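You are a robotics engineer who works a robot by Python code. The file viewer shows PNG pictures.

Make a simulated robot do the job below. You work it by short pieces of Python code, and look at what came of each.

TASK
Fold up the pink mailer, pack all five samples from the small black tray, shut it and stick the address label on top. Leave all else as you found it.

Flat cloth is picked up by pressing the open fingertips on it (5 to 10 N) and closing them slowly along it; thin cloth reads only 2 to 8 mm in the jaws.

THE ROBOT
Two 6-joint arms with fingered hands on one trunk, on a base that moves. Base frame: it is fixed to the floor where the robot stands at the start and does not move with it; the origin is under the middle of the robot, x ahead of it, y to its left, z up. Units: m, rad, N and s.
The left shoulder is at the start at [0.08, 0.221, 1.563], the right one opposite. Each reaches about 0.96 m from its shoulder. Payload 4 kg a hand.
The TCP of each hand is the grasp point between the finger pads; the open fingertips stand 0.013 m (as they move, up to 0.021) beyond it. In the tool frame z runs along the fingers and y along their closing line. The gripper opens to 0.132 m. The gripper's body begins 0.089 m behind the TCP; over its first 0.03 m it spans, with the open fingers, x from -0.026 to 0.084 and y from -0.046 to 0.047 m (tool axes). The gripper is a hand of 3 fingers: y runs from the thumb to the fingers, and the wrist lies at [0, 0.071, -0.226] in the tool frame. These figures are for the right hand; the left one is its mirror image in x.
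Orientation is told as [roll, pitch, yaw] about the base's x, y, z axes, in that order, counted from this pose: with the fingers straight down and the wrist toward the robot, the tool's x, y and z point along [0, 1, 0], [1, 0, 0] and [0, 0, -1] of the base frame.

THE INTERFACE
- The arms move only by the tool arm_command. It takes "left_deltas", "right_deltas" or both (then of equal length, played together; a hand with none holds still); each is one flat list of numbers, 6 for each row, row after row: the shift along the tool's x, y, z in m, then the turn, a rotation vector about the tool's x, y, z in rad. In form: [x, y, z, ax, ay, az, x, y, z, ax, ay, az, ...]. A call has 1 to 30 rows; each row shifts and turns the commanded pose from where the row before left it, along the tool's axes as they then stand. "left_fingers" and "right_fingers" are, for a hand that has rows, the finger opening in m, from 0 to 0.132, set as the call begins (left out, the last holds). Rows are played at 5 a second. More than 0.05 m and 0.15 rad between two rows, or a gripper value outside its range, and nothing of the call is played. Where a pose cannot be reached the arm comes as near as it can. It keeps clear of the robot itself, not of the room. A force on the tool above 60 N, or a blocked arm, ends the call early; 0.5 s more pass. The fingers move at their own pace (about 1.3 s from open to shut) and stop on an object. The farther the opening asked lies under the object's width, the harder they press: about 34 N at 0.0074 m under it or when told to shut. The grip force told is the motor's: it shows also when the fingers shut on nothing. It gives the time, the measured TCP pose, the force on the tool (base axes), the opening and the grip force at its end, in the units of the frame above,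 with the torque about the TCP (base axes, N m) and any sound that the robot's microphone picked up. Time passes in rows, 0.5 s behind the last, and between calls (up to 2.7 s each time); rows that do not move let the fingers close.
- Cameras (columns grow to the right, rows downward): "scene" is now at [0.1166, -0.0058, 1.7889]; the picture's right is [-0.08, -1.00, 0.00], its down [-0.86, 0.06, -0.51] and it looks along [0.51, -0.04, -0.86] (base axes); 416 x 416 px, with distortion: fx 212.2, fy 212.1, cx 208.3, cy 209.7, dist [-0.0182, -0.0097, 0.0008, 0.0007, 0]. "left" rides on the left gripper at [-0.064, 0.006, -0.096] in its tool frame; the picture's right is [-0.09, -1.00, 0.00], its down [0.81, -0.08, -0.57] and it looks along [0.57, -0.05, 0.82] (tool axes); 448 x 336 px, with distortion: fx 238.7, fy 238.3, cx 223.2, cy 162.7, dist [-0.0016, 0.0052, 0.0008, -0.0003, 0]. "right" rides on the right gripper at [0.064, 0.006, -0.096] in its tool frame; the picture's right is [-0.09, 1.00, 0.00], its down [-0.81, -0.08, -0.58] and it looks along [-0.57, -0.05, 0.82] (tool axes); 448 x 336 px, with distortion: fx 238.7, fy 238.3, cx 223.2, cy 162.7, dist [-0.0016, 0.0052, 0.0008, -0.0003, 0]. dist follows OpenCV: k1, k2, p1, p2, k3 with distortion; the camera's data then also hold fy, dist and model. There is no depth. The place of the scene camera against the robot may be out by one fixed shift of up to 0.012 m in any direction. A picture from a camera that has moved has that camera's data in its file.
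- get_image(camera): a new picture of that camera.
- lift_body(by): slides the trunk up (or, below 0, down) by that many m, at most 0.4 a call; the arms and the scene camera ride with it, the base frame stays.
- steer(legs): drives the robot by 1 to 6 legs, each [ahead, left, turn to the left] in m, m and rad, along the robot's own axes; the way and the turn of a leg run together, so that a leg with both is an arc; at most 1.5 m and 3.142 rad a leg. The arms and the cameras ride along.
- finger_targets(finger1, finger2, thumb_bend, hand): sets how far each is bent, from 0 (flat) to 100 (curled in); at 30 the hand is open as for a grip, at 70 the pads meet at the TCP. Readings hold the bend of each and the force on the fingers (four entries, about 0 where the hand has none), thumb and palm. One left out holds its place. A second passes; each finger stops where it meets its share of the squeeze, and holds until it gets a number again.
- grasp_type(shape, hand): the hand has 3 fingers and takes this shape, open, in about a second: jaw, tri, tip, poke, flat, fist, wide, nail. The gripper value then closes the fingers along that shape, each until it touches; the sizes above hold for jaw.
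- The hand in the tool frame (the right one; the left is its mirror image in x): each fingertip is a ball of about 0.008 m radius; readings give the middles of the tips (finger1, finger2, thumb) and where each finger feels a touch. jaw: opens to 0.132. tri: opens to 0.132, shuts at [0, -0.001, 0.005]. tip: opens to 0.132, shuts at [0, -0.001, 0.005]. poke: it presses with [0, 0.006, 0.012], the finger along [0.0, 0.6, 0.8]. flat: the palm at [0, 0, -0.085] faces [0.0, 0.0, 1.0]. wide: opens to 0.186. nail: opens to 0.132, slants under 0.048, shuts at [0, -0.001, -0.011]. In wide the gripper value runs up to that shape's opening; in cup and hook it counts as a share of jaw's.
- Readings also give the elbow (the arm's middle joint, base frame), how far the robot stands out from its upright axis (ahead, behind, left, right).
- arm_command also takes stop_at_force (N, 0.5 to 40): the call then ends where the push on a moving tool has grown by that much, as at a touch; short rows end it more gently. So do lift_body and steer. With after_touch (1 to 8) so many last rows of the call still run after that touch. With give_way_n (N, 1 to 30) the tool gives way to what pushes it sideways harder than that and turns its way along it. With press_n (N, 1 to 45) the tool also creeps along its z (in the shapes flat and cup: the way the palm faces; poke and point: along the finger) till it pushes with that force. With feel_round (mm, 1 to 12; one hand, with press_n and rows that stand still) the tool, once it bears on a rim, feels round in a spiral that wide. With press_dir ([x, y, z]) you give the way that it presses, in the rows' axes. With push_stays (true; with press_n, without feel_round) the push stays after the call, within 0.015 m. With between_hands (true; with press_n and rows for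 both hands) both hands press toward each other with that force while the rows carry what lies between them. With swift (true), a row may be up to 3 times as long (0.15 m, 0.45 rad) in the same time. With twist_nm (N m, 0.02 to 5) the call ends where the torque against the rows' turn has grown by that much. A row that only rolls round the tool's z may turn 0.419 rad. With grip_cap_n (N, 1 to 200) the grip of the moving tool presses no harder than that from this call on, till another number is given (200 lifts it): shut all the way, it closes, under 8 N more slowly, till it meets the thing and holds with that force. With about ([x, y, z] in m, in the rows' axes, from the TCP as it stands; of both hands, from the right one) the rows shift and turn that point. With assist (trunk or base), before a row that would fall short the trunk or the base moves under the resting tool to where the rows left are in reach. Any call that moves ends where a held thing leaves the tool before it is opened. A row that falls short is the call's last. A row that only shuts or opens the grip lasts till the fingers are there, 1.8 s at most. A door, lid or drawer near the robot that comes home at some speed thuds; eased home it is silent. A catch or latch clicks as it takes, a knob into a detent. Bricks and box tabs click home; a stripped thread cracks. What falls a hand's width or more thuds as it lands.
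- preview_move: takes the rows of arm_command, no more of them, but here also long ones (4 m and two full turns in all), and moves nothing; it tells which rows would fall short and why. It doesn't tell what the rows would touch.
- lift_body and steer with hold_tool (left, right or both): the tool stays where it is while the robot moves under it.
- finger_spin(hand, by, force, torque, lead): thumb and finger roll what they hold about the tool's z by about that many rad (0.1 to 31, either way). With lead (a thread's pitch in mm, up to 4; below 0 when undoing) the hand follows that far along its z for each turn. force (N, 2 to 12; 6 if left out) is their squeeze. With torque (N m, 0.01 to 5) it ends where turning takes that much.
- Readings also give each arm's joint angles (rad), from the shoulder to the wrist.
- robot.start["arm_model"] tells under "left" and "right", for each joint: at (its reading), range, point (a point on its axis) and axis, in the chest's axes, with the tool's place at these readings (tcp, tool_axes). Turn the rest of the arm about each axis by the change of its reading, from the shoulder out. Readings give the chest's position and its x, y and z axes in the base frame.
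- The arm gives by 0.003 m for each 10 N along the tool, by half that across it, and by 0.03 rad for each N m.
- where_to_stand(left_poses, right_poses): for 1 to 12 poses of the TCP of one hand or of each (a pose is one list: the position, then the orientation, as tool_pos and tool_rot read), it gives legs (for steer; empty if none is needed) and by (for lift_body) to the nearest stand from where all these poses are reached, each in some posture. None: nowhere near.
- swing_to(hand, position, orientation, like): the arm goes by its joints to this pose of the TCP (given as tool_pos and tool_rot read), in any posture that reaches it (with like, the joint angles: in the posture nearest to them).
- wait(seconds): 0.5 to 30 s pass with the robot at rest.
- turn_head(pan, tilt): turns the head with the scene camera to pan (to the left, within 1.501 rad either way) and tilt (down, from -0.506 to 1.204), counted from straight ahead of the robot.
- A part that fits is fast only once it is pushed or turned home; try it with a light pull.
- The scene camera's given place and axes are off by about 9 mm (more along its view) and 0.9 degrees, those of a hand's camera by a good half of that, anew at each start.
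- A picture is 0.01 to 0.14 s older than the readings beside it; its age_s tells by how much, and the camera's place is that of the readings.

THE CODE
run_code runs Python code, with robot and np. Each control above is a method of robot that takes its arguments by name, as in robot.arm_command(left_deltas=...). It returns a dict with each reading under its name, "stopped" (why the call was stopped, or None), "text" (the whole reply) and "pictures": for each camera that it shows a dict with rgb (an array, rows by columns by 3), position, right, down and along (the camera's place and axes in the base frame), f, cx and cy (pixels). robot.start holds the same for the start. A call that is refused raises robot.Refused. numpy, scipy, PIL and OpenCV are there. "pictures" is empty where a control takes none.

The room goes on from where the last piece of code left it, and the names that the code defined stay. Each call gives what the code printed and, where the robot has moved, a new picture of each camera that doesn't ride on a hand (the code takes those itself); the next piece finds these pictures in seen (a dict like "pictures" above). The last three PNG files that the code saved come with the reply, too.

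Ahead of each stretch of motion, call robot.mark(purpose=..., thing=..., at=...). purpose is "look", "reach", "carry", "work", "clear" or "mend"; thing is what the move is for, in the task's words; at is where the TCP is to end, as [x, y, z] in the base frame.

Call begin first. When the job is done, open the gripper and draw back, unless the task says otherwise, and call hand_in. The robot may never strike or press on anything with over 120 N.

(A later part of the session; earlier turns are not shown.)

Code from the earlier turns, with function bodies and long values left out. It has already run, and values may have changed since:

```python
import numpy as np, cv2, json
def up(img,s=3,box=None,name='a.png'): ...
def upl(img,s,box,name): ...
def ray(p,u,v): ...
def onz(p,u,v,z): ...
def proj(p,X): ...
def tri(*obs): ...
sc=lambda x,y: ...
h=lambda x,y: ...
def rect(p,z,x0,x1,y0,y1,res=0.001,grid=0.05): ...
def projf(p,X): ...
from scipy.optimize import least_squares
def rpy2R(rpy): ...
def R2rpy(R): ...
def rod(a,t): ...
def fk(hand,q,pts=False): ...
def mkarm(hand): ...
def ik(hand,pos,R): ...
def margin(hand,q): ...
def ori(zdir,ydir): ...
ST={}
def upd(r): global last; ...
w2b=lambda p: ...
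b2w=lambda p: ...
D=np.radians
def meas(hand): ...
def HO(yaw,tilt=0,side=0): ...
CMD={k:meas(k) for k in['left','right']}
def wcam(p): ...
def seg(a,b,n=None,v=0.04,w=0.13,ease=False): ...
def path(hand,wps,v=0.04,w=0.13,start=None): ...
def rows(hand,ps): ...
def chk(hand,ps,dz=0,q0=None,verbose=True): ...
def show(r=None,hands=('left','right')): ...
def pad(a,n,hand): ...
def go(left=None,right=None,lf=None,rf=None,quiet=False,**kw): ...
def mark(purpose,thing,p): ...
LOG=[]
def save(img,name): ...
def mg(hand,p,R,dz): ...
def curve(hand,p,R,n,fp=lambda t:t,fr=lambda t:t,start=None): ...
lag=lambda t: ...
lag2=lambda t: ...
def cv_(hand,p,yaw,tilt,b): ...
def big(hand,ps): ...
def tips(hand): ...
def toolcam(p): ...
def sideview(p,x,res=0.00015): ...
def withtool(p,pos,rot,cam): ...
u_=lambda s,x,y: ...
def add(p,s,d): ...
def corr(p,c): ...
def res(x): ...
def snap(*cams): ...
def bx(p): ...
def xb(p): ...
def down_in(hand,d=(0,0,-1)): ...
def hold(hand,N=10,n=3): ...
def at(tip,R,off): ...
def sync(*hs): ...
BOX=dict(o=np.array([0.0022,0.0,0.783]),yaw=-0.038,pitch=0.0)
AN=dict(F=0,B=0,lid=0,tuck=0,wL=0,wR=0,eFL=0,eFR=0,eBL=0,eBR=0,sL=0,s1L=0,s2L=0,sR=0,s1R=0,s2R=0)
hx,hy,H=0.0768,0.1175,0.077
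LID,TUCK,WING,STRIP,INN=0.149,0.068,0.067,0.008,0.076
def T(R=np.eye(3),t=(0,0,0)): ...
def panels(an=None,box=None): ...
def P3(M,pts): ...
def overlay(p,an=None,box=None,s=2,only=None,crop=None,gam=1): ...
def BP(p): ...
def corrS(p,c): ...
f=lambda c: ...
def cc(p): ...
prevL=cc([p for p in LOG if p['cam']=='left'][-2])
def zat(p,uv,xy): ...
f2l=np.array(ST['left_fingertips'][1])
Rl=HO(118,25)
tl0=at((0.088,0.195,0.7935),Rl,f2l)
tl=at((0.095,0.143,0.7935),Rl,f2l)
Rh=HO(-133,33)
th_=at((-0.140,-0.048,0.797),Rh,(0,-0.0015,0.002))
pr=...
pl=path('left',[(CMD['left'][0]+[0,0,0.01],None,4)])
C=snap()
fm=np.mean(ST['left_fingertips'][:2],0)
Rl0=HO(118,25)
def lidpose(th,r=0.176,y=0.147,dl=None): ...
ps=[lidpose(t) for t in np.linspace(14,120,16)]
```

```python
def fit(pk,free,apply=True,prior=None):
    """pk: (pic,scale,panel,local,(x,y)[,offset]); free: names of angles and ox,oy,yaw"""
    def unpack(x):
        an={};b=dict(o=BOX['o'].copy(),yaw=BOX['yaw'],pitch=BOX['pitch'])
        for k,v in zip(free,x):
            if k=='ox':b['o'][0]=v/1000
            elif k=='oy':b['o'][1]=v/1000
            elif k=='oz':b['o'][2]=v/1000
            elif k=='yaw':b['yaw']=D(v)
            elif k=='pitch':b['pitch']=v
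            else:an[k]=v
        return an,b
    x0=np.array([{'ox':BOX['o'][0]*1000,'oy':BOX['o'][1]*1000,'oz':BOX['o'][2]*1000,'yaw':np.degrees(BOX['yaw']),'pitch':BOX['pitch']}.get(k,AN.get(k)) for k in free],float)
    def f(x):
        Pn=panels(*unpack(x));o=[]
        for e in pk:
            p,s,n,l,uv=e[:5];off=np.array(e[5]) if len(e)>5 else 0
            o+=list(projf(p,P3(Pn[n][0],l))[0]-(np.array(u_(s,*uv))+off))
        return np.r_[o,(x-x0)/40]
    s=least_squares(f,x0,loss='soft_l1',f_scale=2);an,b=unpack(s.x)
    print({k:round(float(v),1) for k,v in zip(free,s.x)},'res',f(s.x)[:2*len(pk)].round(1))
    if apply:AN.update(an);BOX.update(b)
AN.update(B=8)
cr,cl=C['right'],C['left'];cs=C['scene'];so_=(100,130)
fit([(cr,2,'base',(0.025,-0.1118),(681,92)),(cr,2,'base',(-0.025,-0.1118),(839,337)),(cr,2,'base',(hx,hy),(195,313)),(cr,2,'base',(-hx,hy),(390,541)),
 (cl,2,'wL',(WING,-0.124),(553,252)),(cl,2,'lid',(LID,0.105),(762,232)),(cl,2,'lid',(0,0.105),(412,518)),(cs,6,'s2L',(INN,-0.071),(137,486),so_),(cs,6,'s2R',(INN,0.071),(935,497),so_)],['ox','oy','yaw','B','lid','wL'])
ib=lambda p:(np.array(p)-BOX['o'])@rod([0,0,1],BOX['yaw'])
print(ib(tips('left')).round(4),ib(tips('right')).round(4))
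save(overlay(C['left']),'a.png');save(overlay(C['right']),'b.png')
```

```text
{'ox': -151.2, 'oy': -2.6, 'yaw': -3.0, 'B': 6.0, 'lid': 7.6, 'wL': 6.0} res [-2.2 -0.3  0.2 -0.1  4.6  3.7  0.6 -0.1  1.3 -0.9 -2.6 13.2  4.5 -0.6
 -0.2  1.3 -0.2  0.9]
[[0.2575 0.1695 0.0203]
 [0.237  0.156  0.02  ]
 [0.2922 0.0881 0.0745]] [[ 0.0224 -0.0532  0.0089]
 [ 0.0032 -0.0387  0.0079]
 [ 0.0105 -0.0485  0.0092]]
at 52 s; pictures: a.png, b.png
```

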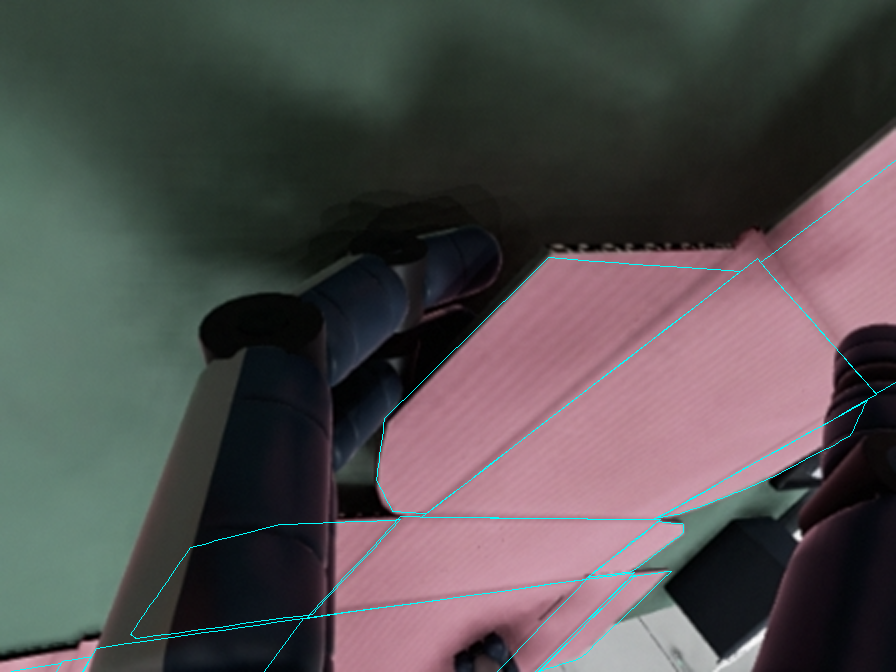

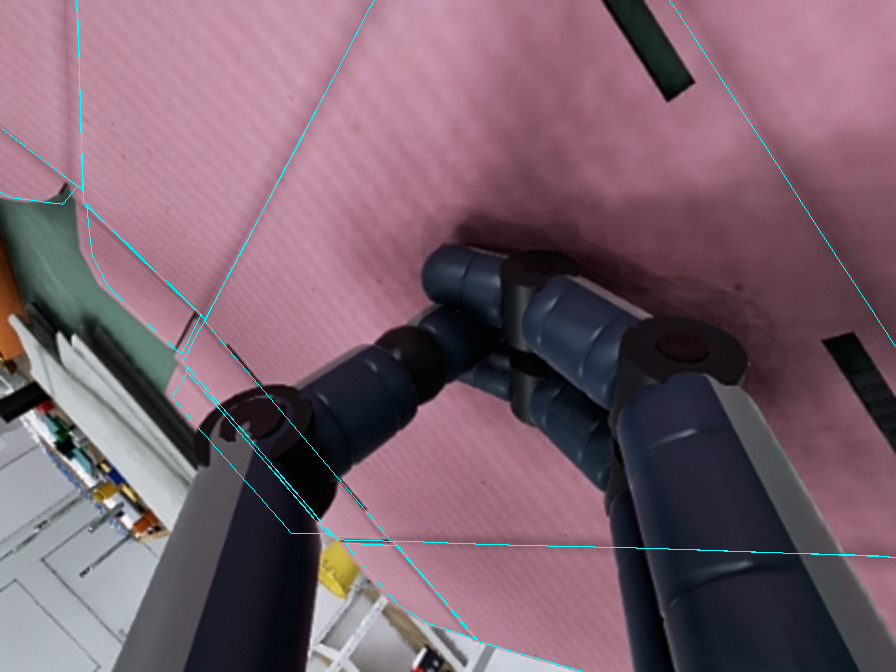

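```python
import inspect
LID,WING=0.150,0.070
_old=panels
def panels(an=None,box=None):
    a={**AN,**(an or{})};b={**BOX,**(box or{})};Y=lambda d:rod([0,1,0],-D(d));Z=lambda d:rod([0,0,1],D(d))
    M0=T(rod([0,0,1],b['yaw'])@Y(b['pitch']),b['o']);out={}
    def ch(M,t,z,ang):return M@T(Z(z)@Y(ang),(t[0],t[1],0))
    def put(n,M,pts):out[n]=(M,np.array(pts,float))
    rc=lambda l,w:[(0,-w),(l,-w),(l,w),(0,w)]
    put('base',M0,[(-hx,-hy),(hx,-hy),(hx,hy),(-hx,hy)])
    for n,t,z in(('F',(-hx,0),180),('B',(hx,0),0)):
        M=ch(M0,t,z,a[n]);put(n,M,rc(H,0.116))
        for s in(1,-1):
            nm='e'+n+('L' if (s>0)==(n=='B') else 'R')
            put(nm,ch(M,(0,s*0.1155),90*s,a[nm]),[(0,-s*0.003),(0.069,-s*0.003),(0.073,-s*0.007),(0.073,-s*0.060),(0.050,-s*0.072),(0,-s*0.075)])
        if n=='B':
            Ml=ch(M,(H,0),0,a['lid']);put('lid',Ml,rc(LID,0.1065))
            put('tuck',ch(Ml,(LID,0),0,a['tuck']),[(0,-0.104),(TUCK-0.012,-0.103),(TUCK,-0.089),(TUCK,0.089),(TUCK-0.012,0.103),(0,0.104)])
            for s,nm in((1,'wL'),(-1,'wR')):
                put(nm,ch(Ml,(0,s*0.1065),90*s,a[nm]),[(0,-s*0.002),(0.018,-s*0.005),(0.034,-s*0.015),(0.052,-s*0.035),(WING,-s*0.065),(WING,-s*0.119),(0,-s*0.143)])
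    for s,k in((1,'L'),(-1,'R')):
        M=ch(M0,(0,s*hy),90*s,a['s'+k]);put('s'+k,M,rc(H+0.001,0.0775))
        M=ch(M,(H+0.001,0),0,a['s1'+k]);put('s1'+k,M,rc(STRIP,0.072))
        M=ch(M,(STRIP,0),0,a['s2'+k]);put('s2'+k,M,rc(INN+0.001,0.0715))
    return out
def lidpose(th,r=0.172):
    t=D(th);dl=np.interp(th,[10,40,110],[9,10,18]);y=np.interp(th,[14,36],[0.158,0.141]);off=np.interp(th,[14,36],[0.018,0.021])
    P=BP((hx+r*np.cos(t)+off*np.sin(t),y,r*np.sin(t)-off*np.cos(t)))
    return at(P,rod([0,1,0],-D(th-dl))@HO(np.interp(th,[14,60],[118,120]),np.interp(th,[14,36],[26,32])),fm)
sync('left')
ps=[lidpose(t) for t in np.r_[np.linspace(17,96,12),101,104]];chk('left',ps);print(big('left',ps),lidpose(13)[0],CMD['left'][0])
chk('left',ps+[lidpose(t) for t in(110,120,130)])
mark('work','pink mailer back wall and lid',ps[-1][0])
go(ps)
AN.update(B=98,lid=6,wL=6)
C=snap();save(overlay(C['right']),'b.png');save(overlay(C['left']),'a.png');save(overlay(C['scene'],s=6,crop=(100,130,310,290)),'c.png')
```

```text
left n 14 min margin 0.39 at 13 max step 0.16 q end [ 0.35 -0.11  0.    1.56  2.04 -1.62  0.12]
(np.float64(0.022), np.float64(0.15)) [0.10660138 0.13937192 0.80833247] [0.10604254 0.1441127  0.8072    ]
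left n 17 min margin -0.01 at 16 max step 0.24 q end [ 0.39 -0.07  0.    1.24  2.05 -2.02 -0.46]
left W [-0.0937  0.1345  0.9563] err [-0.7  1.4  0. ] 0.002 F [ 1.5  2.1 -0.1] open 0.0874 grip 1.1 ff [1.6, 0.5, 0.1, 0.1, 0.1, 0.0]
right W [-0.1412 -0.0499  0.7935] err [0.2 0.4 0.1] 0.002 F [-1.6 -3.5 14.2] open 0.0001 grip 4.6 ff [0.1, 1.4, 0.0, 0.0, 0.0, 0.1]
  > left joints allow a turn about the tool's z of: [2.967, -1.222]
t 55.8
at 56 s; pictures: scene, b.png, a.png, c.png
```

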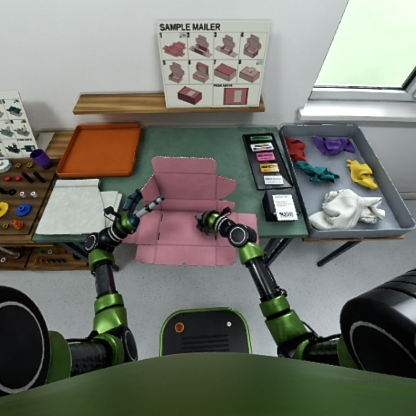

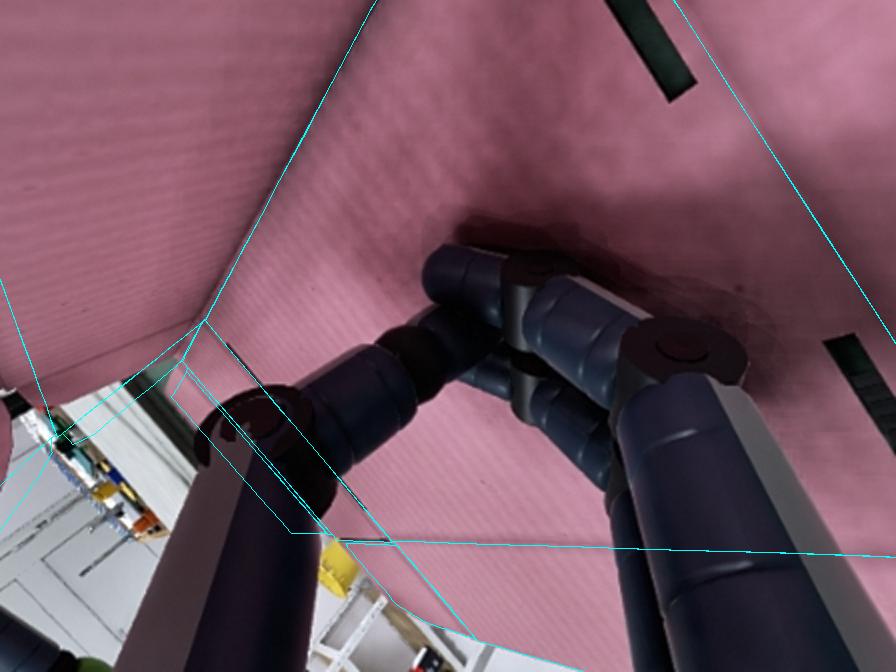

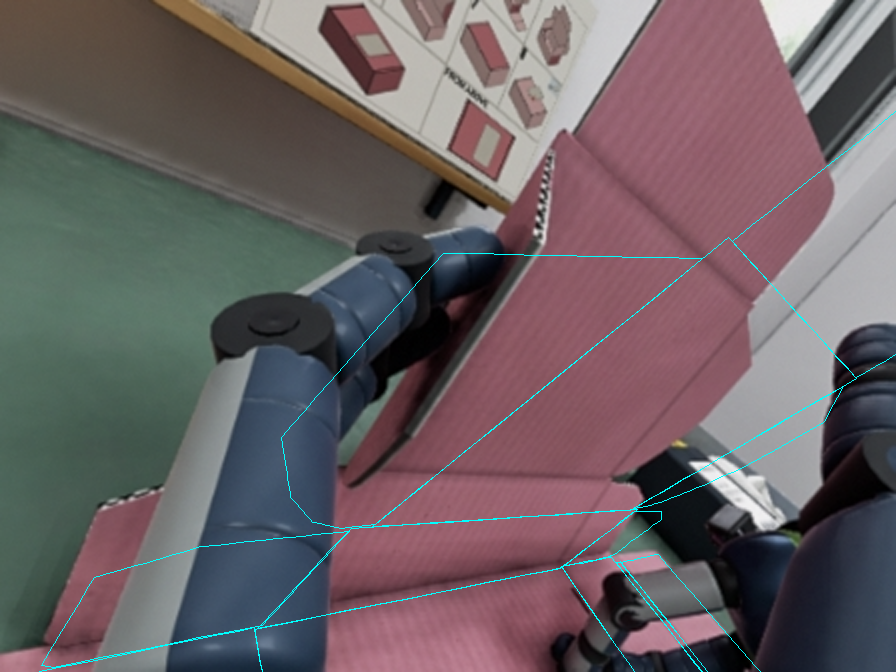

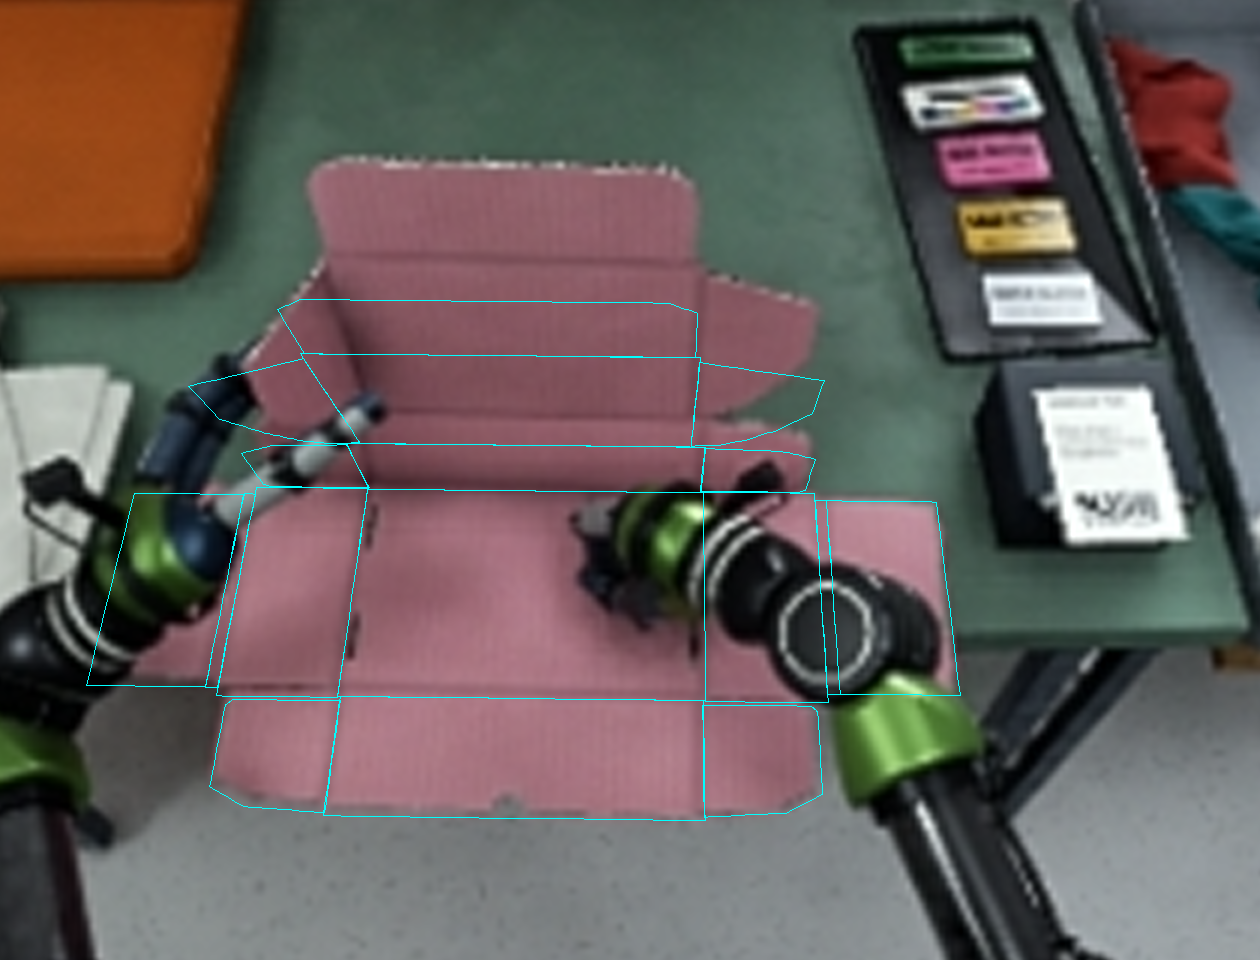

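```python
cr,cl,cs=C['right'],C['left'],C['scene']
AN.update(B=83,lid=3,wL=60)
fit([(cr,2,'base',(0.025,-0.1118),(684,93)),(cr,2,'base',(-0.025,-0.1118),(839,337)),(cr,2,'base',(hx,hy),(197,316)),(cr,2,'base',(-hx,hy),(390,541)),
 (cl,2,'wL',(WING,-0.119),(543,243)),(cl,2,'wL',(WING,-0.065),(413,436)),(cl,2,'lid',(LID,0.1065),(570,132)),(cl,2,'lid',(LID,-0.1065),(752,305)),(cl,2,'lid',(0,-0.1065),(613,478)),(cl,2,'wR',(WING,0.119),(751,362)),
 (cs,6,'s2L',(INN,-0.071),(137,486),so_),(cs,6,'s2R',(INN,0.071),(935,497),so_),(cs,6,'tuck',(TUCK,0),(505,162),so_),(cs,6,'lid',(LID,0),(512,259),so_),(cs,6,'wR',(WING,0.119),(816,303),so_)],['ox','oy','yaw','B','lid','wL','wR','tuck'])
print(ib(tips('left')).round(4))
save(overlay(C['left']),'a.png');save(overlay(C['scene'],s=6,crop=(100,130,310,290)),'c.png')
upl(C['left']['rgb'],6,(120,0,310,110),'b.png')
```

```text
{'ox': -150.0, 'oy': -2.7, 'yaw': -3.8, 'B': 83.0, 'lid': 3.8, 'wL': 53.3, 'wR': -1.5, 'tuck': 0.2} res [-0.9 -0.9  0.8  0.9  2.2 -0.3 -1.2 -2.  -0.9 -0.5  0.2  3.9 -4.5  3.7
 -0.   1.2 -1.2  4.  -0.6  1.9  0.2  0.3  0.3  1.3 -1.1 -0.1 -0.4 -0.7
  0.8 -1. ]
[[ 0.0531  0.1477  0.1836]
 [ 0.0597  0.1428  0.1585]
 [-0.0051  0.0696  0.2158]]
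at 56 s; pictures: a.png, c.png, b.png
```

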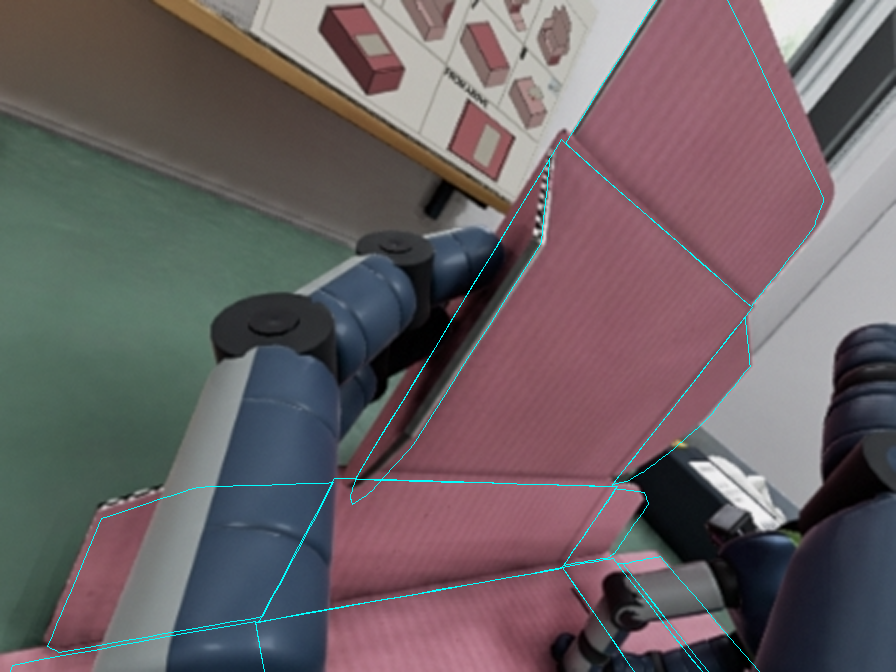

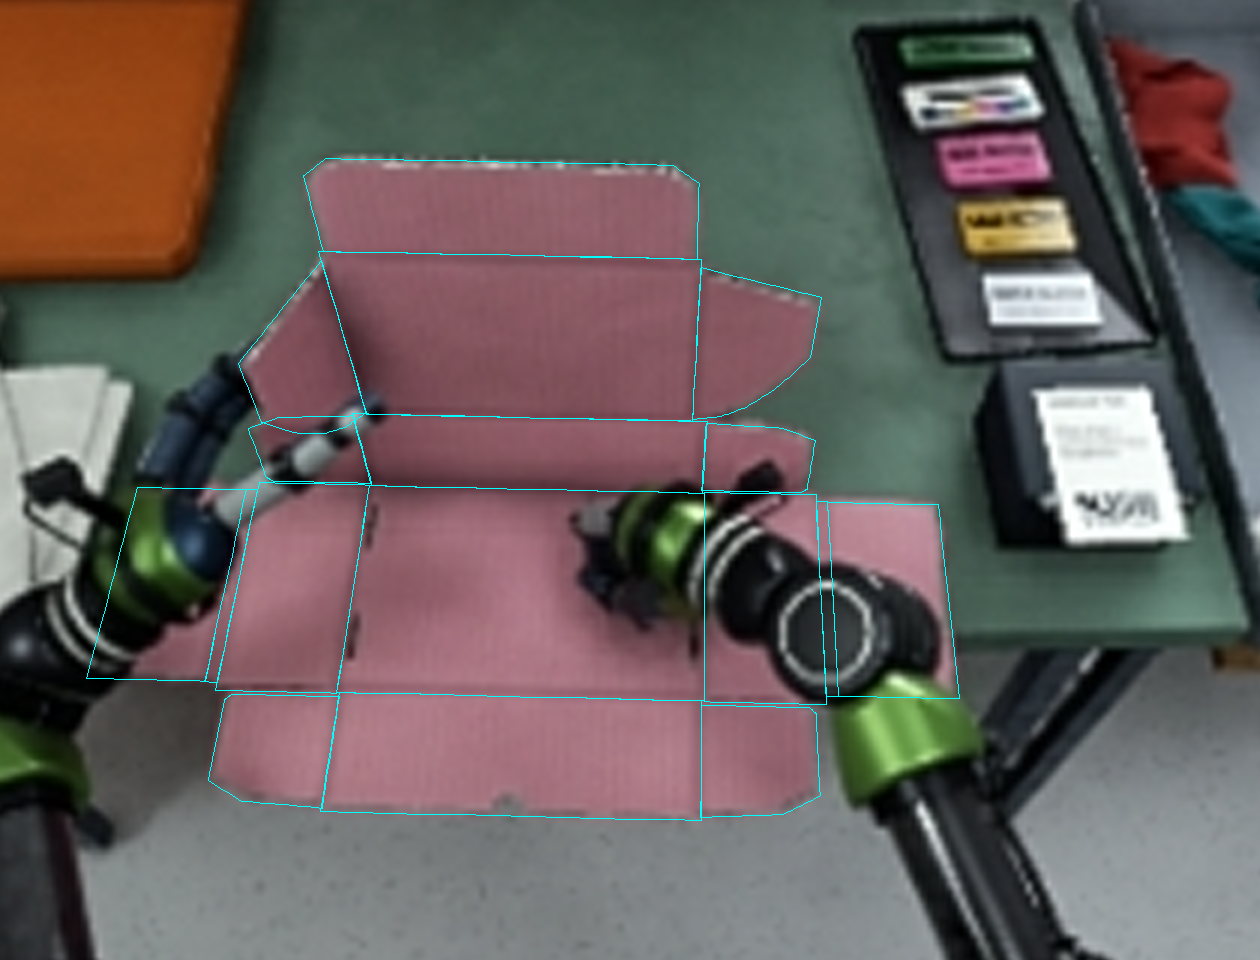

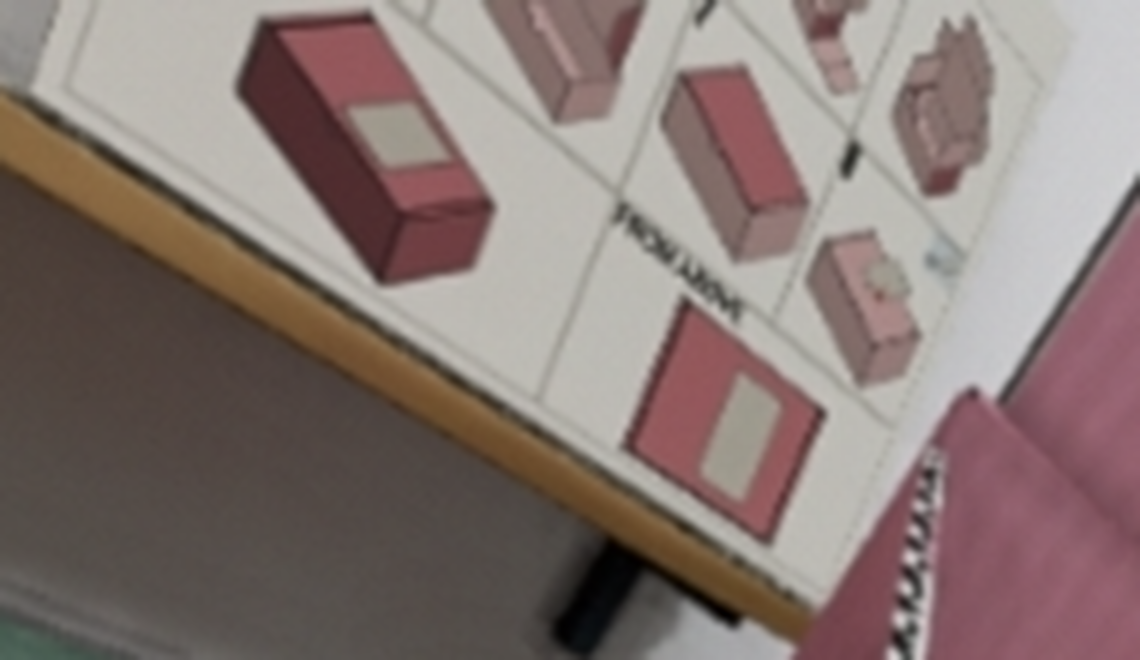

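```python
sync('left');p0,Rc=CMD['left']
ps=path('left',[(p0+[0.025,0.025,-0.003],rod([0,1,0],D(6))@Rc,2),(p0+[0.04,0.07,-0.012],rod([0,1,0],D(18))@Rc,2)]);chk('left',ps)
mark('clear','pink mailer lid',ps[-1][0])
go(ps)
C=snap();save(overlay(C['right']),'b.png');save(overlay(C['left']),'a.png');save(overlay(C['scene'],s=6,crop=(100,130,310,290)),'c.png')
```

```text
left n 4 min margin 0.39 at 0 max step 0.14 q end [ 0.5   0.01  0.    1.55  1.91 -1.59  0.54]
STOPPED: stopped in row 3 (left hand): the held thing left the tool; the commanded pose is now the measured one
left W [-0.0836  0.1432  0.9559] err [-29.9 -61.3  11.6] 0.273 F [ 1.2  1.2 -1.1] open 0.0886 grip 0.6 ff [1.5, 0.1, 0.0, 0.0, 0.1, 0.1]
right W [-0.1412 -0.0499  0.7935] err [0.2 0.4 0.1] 0.002 F [-1.4 -3.2 14.5] open 0.0001 grip 4.8 ff [0.0, 1.6, 0.1, 0.0, 0.1, 0.1]
  > left joints allow a turn about the tool's z of: [3.142, -1.396]
  > stopped in row 3 (left hand): the held thing left the tool; the commanded pose is now the measured one
t 56.8
at 57 s; pictures: scene, b.png, a.png, c.png
```

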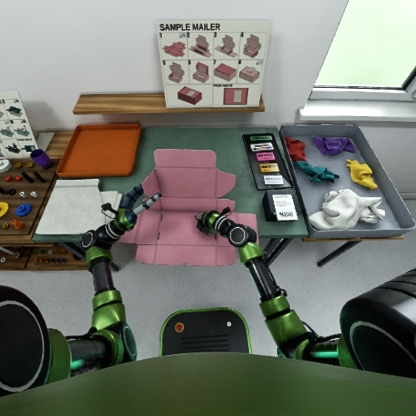

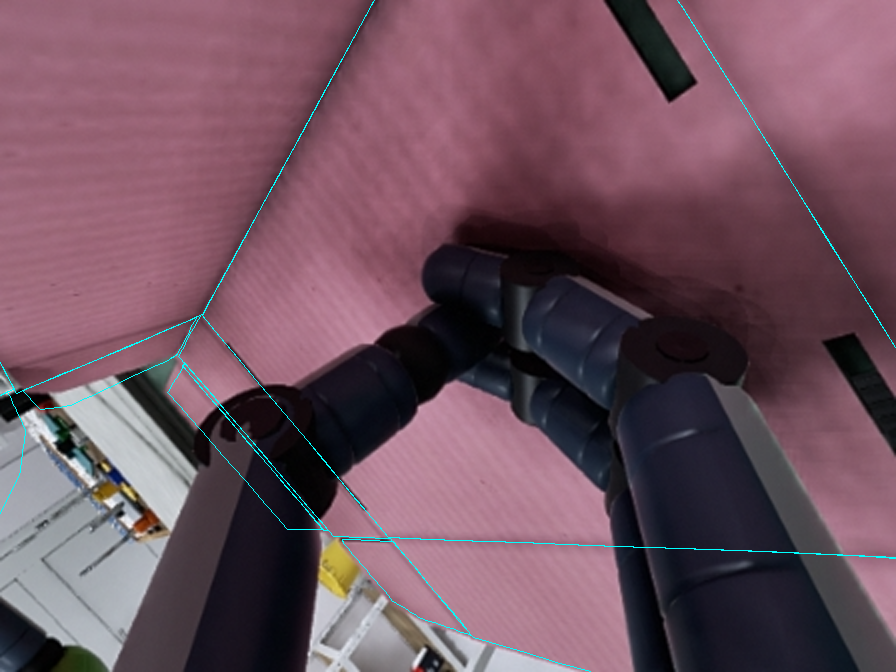

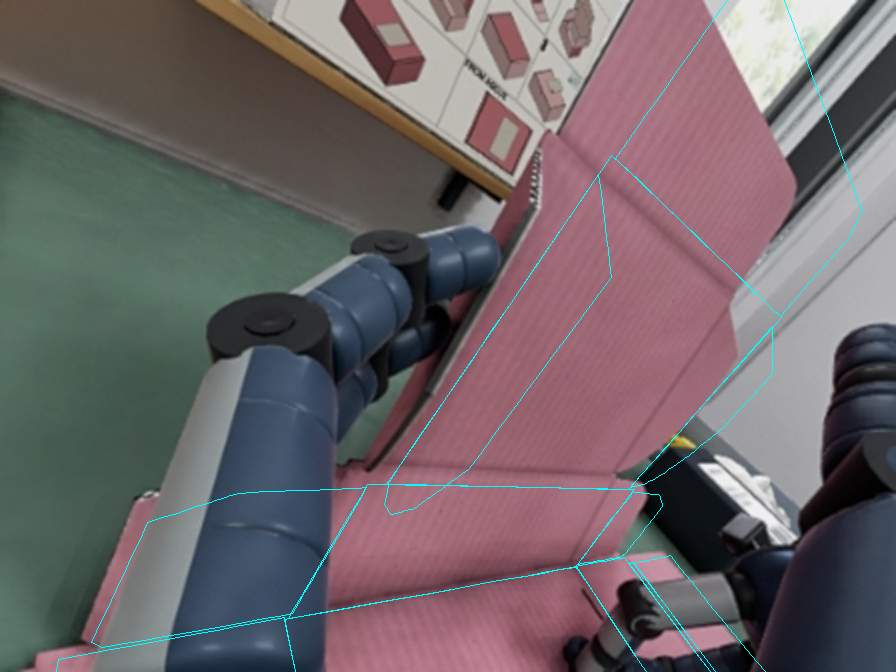

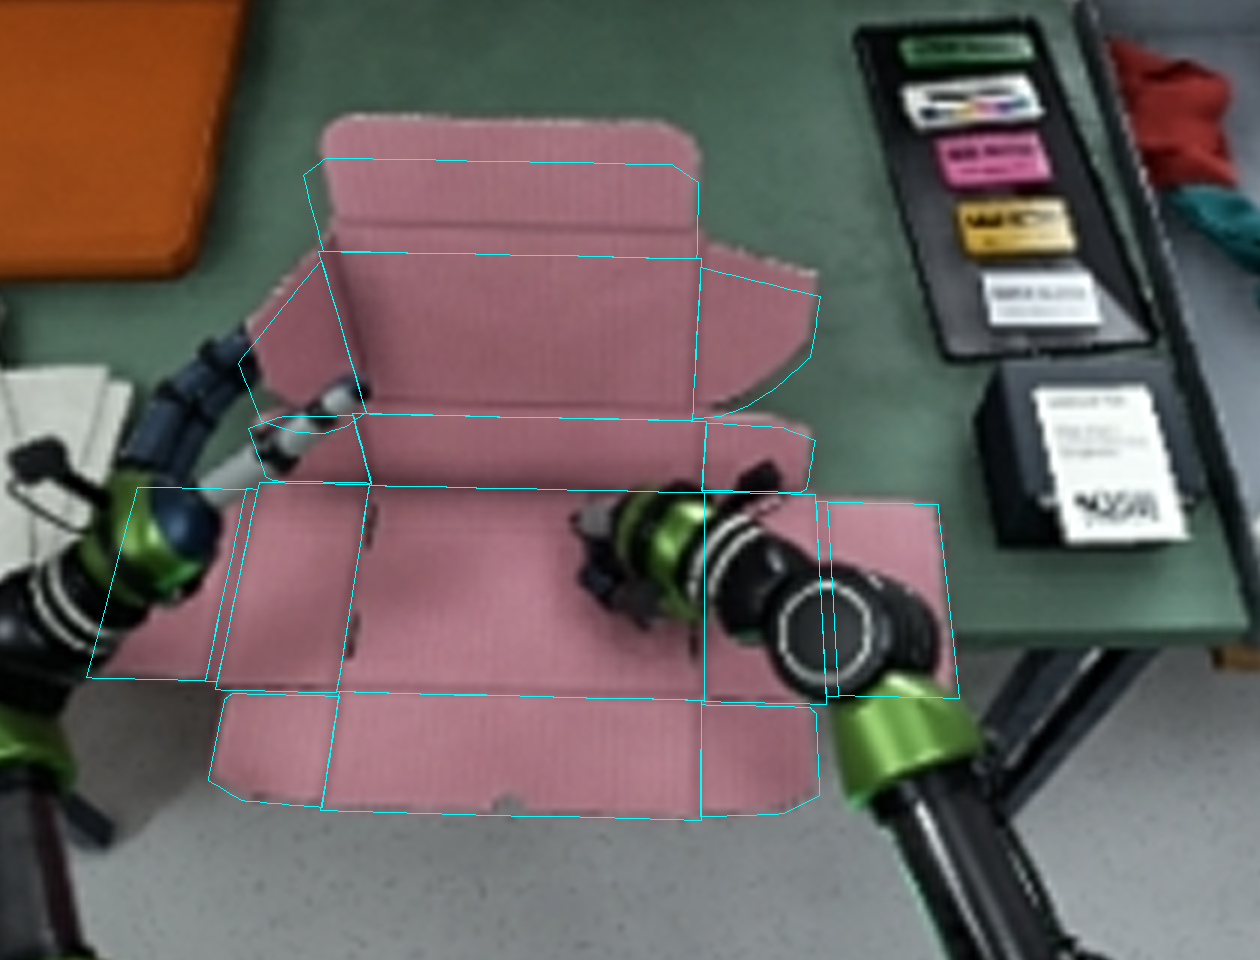

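```python
sync('left')
ps=[lidpose(t) for t in(93,86,79,72,65)];print(big('left',ps))
mark('work','pink mailer back wall and lid',ps[-1][0])
go(ps)
AN.update(B=60,lid=2,wL=25)
C=snap();save(overlay(C['left']),'a.png');save(overlay(C['scene'],s=6,crop=(100,130,310,290)),'c.png')
```

```text
(np.float64(0.03), np.float64(0.13))
left W [0.0252 0.1262 0.9345] err [0.6 1.4 0.8] 0.004 F [ 0.1  2.3 -1. ] open 0.0861 grip 0.8 ff [1.7, 0.1, 0.0, 0.1, 0.1, 0.0]
right W [-0.141  -0.05    0.7935] err [0.4 0.3 0.1] 0.002 F [-1.3 -2.5 13.8] open 0.0001 grip 5.2 ff [0.1, 1.4, 0.1, 0.1, 0.0, 0.0]
  > left joints allow a turn about the tool's z of: [4.363, -1.571]
t 58.5
at 58 s; pictures: scene, a.png, c.png
```

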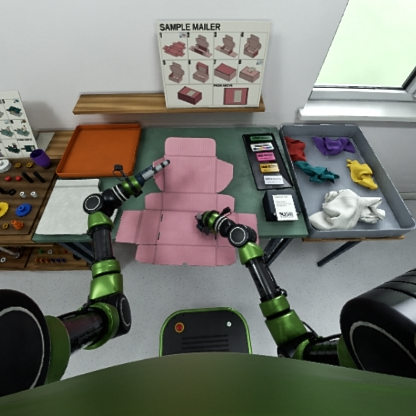

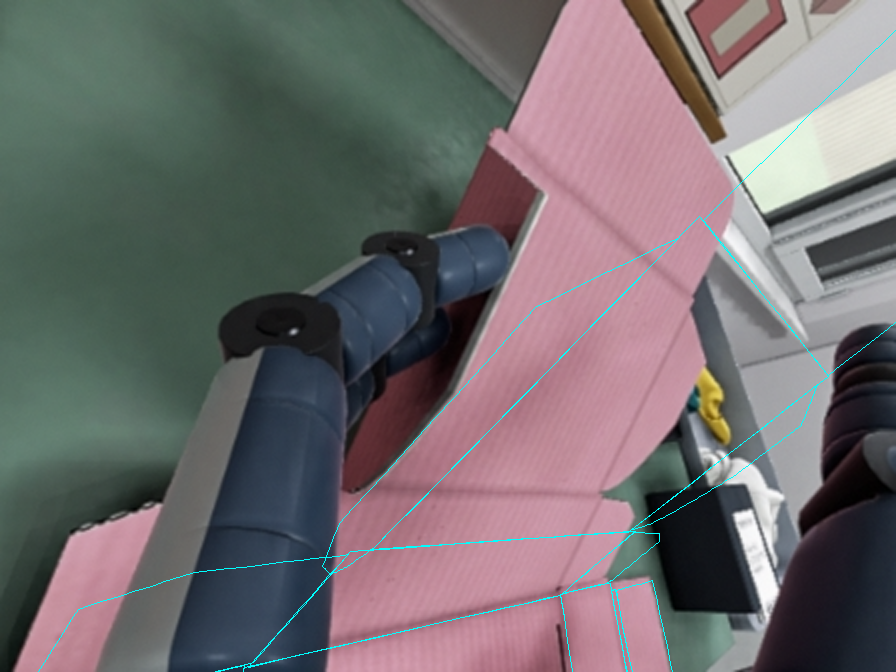

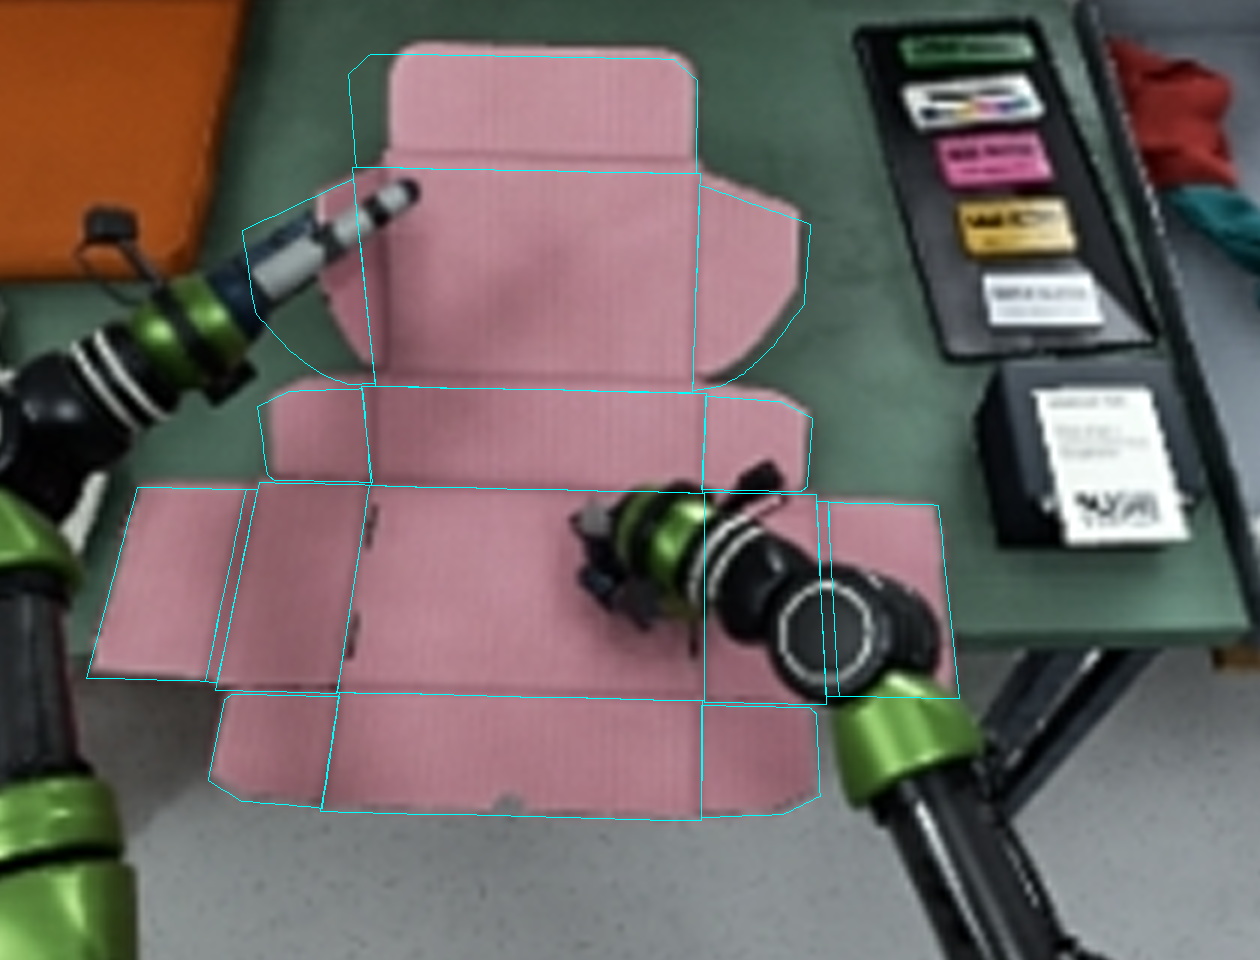

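```python
cl,cs=C['left'],C['scene']
AN.update(B=45,lid=1,wL=60)
fit([(cl,2,'wL',(WING,-0.119),(547,193)),(cl,2,'wL',(WING,-0.065),(453,393)),(cl,2,'lid',(LID,0.1065),(499,130)),(cl,2,'lid',(LID,-0.1065),(693,299)),(cl,2,'lid',(0,-0.1065),(603,493)),(cl,2,'wR',(WING,0.119),(705,357)),(cl,2,'lid',(0,0.1065),(356,491)),(cl,2,'eBL',(0.073,-0.06),(70,531)),
 (cs,6,'tuck',(TUCK,0),(543,43),so_),(cs,6,'lid',(LID,0),(542,158),so_),(cs,6,'wR',(WING,0.119),(798,207),so_)],['B','lid','wL','wR','tuck'])
print(ib(tips('left')).round(4))
save(overlay(C['left']),'a.png')
for k in last:
    if 'touch' in k: print(k,last[k])
print(last['text'])
```

```text
{'B': 40.6, 'lid': -2.4, 'wL': 63.4, 'wR': 0.0, 'tuck': 8.0} res [-3.7  3.   0.2  3.2 -2.   6.6 -2.1  2.6 -1.5  4.3 -0.7  4.6 -5.1  2.5
  5.3  6.5 -0.6  1.5 -0.4 -0.1  0.2  0.4]
[[0.1757 0.1461 0.1579]
 [0.1671 0.1425 0.1327]
 [0.1477 0.0713 0.2187]]
left_touch [[-0.009, -0.0042, 0.0052], None, None]
right_touch [None, [-0.0119, 0.0245, -0.0029], None]
t: 58.5
left_tool_pos: [0.6899, 0.2639, 0.9345]
left_tool_rot: [-1.147, 0.718, 1.069]
left_contact_force: [0.8, 2.2, -1.0]
left_wrist_torque: [-0.03, -0.05, 0.05]
left_opening: 0.0861
left_grip_force: 0.8
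left_shape: fingers
left_bend: [72.0, 66.0, 12.0]
left_finger forces: [1.7, 0.1, 0.0, 0.1, 0.1, 0.0]
left_fingertips: [[-0.0119, 0.0016, 0.0039], [0.0116, 0.0145, 0.0057], [0.0001, -0.0972, -0.009]]
left_touch: [[-0.009, -0.0042, 0.0052], -, -]
left_joint angles: [0.251, 0.105, 0.0, 1.564, 1.737, -1.258, 0.841]
left_elbow: [0.2187, 0.4677, 0.9627]
right_tool_pos: [0.4806, 0.142, 0.7935]
right_tool_rot: [-0.001, 0.58, -2.611]
right_contact_force: [-1.9, -2.0, 13.8]
right_still pressing with: 14
right_wrist_torque: [0.01, 0.01, -0.06]
right_opening: 0.0001
right_grip_force: 5.2
right_shape: jaw
right_bend: [74.0, 73.0, 71.0]
right_finger forces: [0.1, 1.4, 0.1, 0.1, 0.0, 0.0]
right_fingertips: [[0.0117, -0.0004, 0.0027], [-0.0124, 0.0012, 0.0028], [-0.0005, 0.0028, 0.0002]]
right_touch: [-, [-0.0119, 0.0245, -0.0029], -]
right_joint angles: [-0.291, -0.23, 0.0, 1.873, 0.93, -0.614, 2.155]
right_elbow: [-0.0223, 0.0382, 0.9543]
left joints allow a turn about the tool's z of: [4.363, -1.571]
trunk travel left (down, up): [-0.584, 0.256]
robot x, y, heading: [0.0081, 0.2725, -0.265]
stands out: [0.684, 0.29, 0.384, 0.31]
chest position: [0.0079, 0.2742, 1.3307]
chest axes: [[0.9659, -0.2589, -0.0005], [0.2589, 0.9659, -0.0002], [0.0005, 0.0001, 1.0]]
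head pan, tilt: [-0.075, 1.028]
at 58 s; pictures: a.png
```

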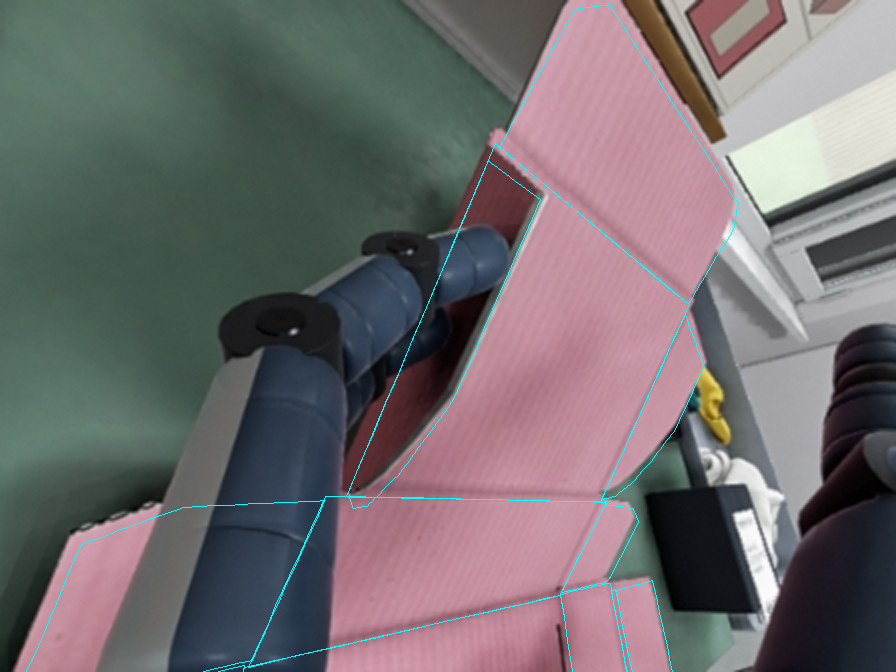

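```python
sync('left')
def lidpose2(th,r,y,off,tilt=32,yaw=120,dl=10):
    t=D(th);P=BP((hx+r*np.cos(t)+off*np.sin(t),y,r*np.sin(t)-off*np.cos(t)))
    return at(P,rod([0,1,0],-D(th-dl))@HO(yaw,tilt),fm)
ps=[lidpose2(57,0.17,0.143,0.021,dl=12),lidpose2(49,0.167,0.145,0.021,dl=11),lidpose2(41,0.163,0.146,0.021),lidpose2(33,0.16,0.146,0.021,tilt=34)]
go(ps)
AN.update(B=22,lid=0,wL=25,tuck=0)
C=snap();save(overlay(C['left']),'a.png');save(overlay(C['scene'],s=6,crop=(100,130,310,290)),'c.png');print(ib(tips('left')).round(4),ST['left_touch'])
```

```text
left W [0.0801 0.1237 0.8561] err [-0.9 -2.7 -1.1] 0.006 F [ 0.5 -0.1  0.3] open 0.0879 grip 0.0 ff [0.0, 0.0, 0.0, 0.1, 0.1, 0.0]
right W [-0.141  -0.05    0.7935] err [0.4 0.3 0.1] 0.004 F [ 0.3 -2.1 13.9] open 0.0001 grip 4.9 ff [0.0, 1.4, 0.0, 0.1, 0.1, 0.1]
  > left joints allow a turn about the tool's z of: [4.712, -1.222]
t 59.9
[[0.231  0.1496 0.0735]
 [0.2127 0.1425 0.0562]
 [0.236  0.0768 0.1454]] [[-0.009, -0.0042, 0.0052], None, None]
at 60 s; pictures: scene, a.png, c.png
```

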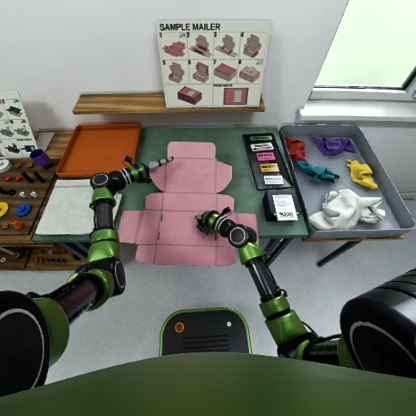

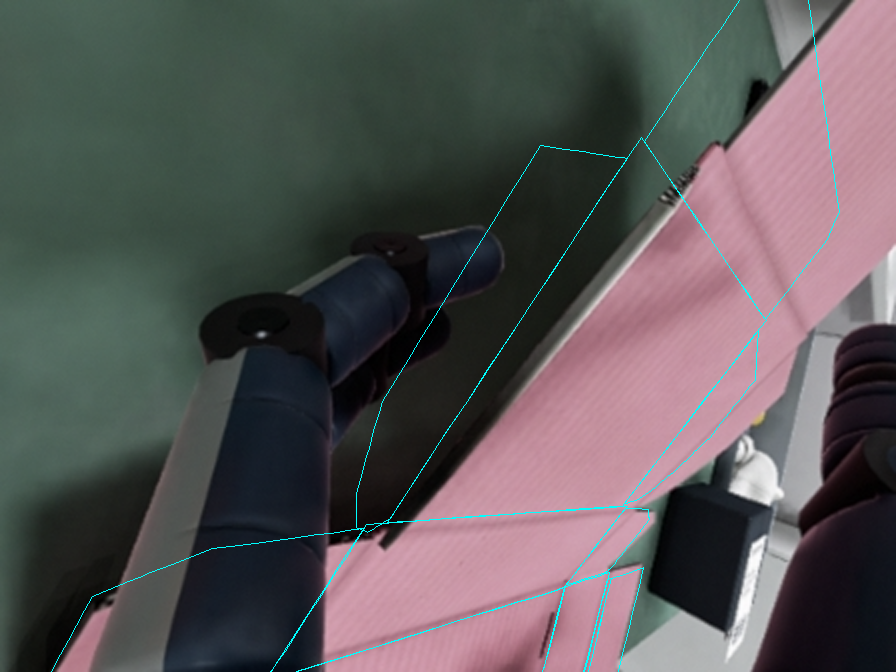

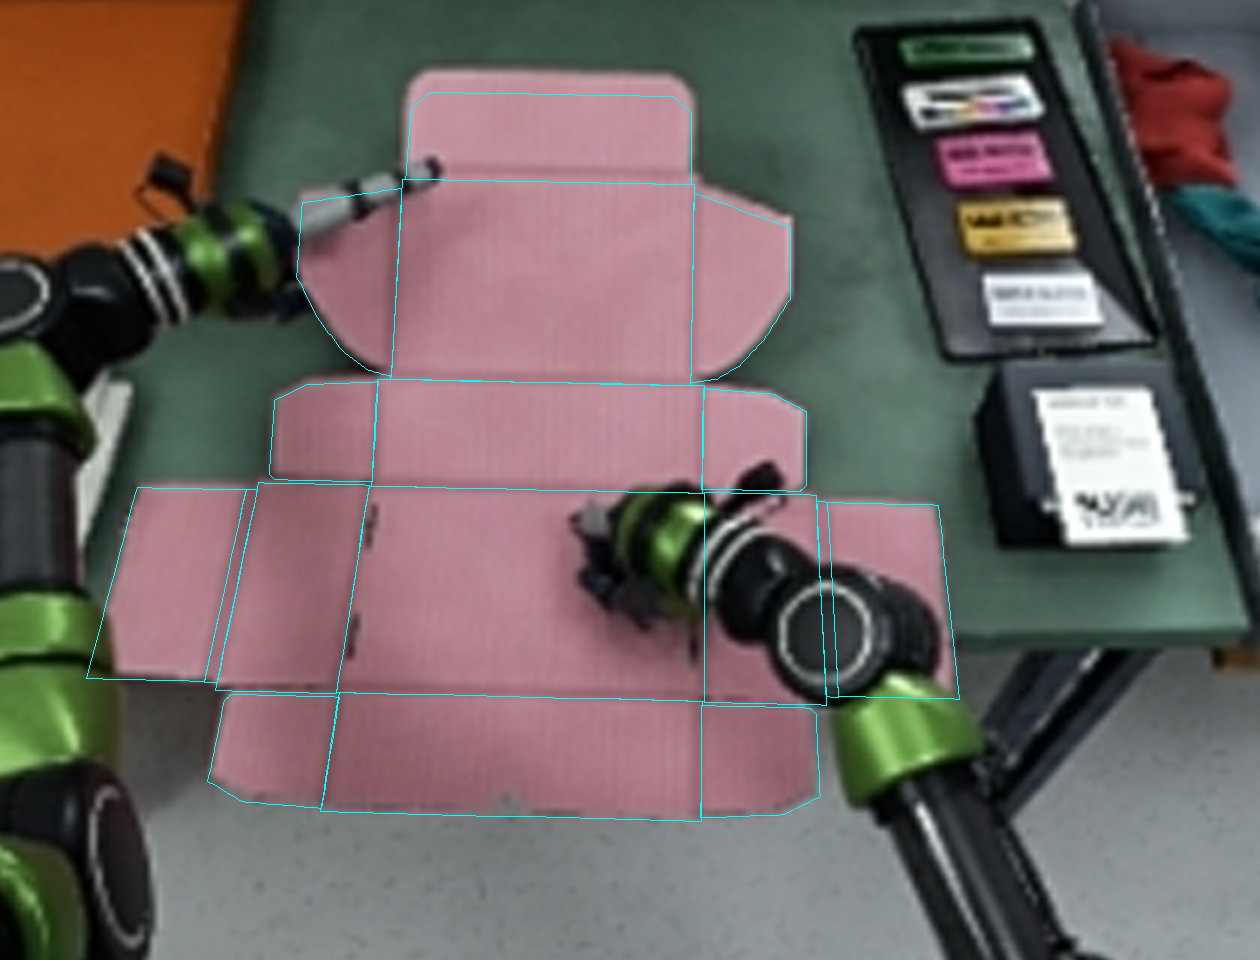

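```python
cl,cs=C['left'],C['scene']
AN.update(B=30,lid=0,wL=20)
fit([(cl,2,'wL',(WING,-0.119),(676,206)),(cl,2,'lid',(LID,0.1065),(723,145)),(cl,2,'lid',(LID,-0.1065),(808,332)),(cl,2,'lid',(0,-0.1065),(630,508)),(cl,2,'wR',(WING,0.119),(785,390)),(cl,2,'lid',(0,0.1065),(385,545)),(cl,2,'eBL',(0.073,-0.06),(95,607)),
 (cs,6,'tuck',(TUCK,0),(550,70),so_),(cs,6,'lid',(LID,0),(548,165),so_),(cs,6,'wR',(WING,0.119),(792,214),so_),(cs,6,'wL',(WING,-0.119),(301,192),so_)],['B','lid','wL'])
save(overlay(C['left']),'a.png')
```

```text
{'B': 27.1, 'lid': 1.4, 'wL': 32.4} res [-1.9 18.8 -5.4  8.4 -1.6  4.9 -0.3  3.  -1.6  3.6  5.2 -3.4 -1.3  4.8
 -0.4  1.  -0.5  0.9  0.2  0.7 -0.8  0.5]
at 60 s; pictures: a.png
```

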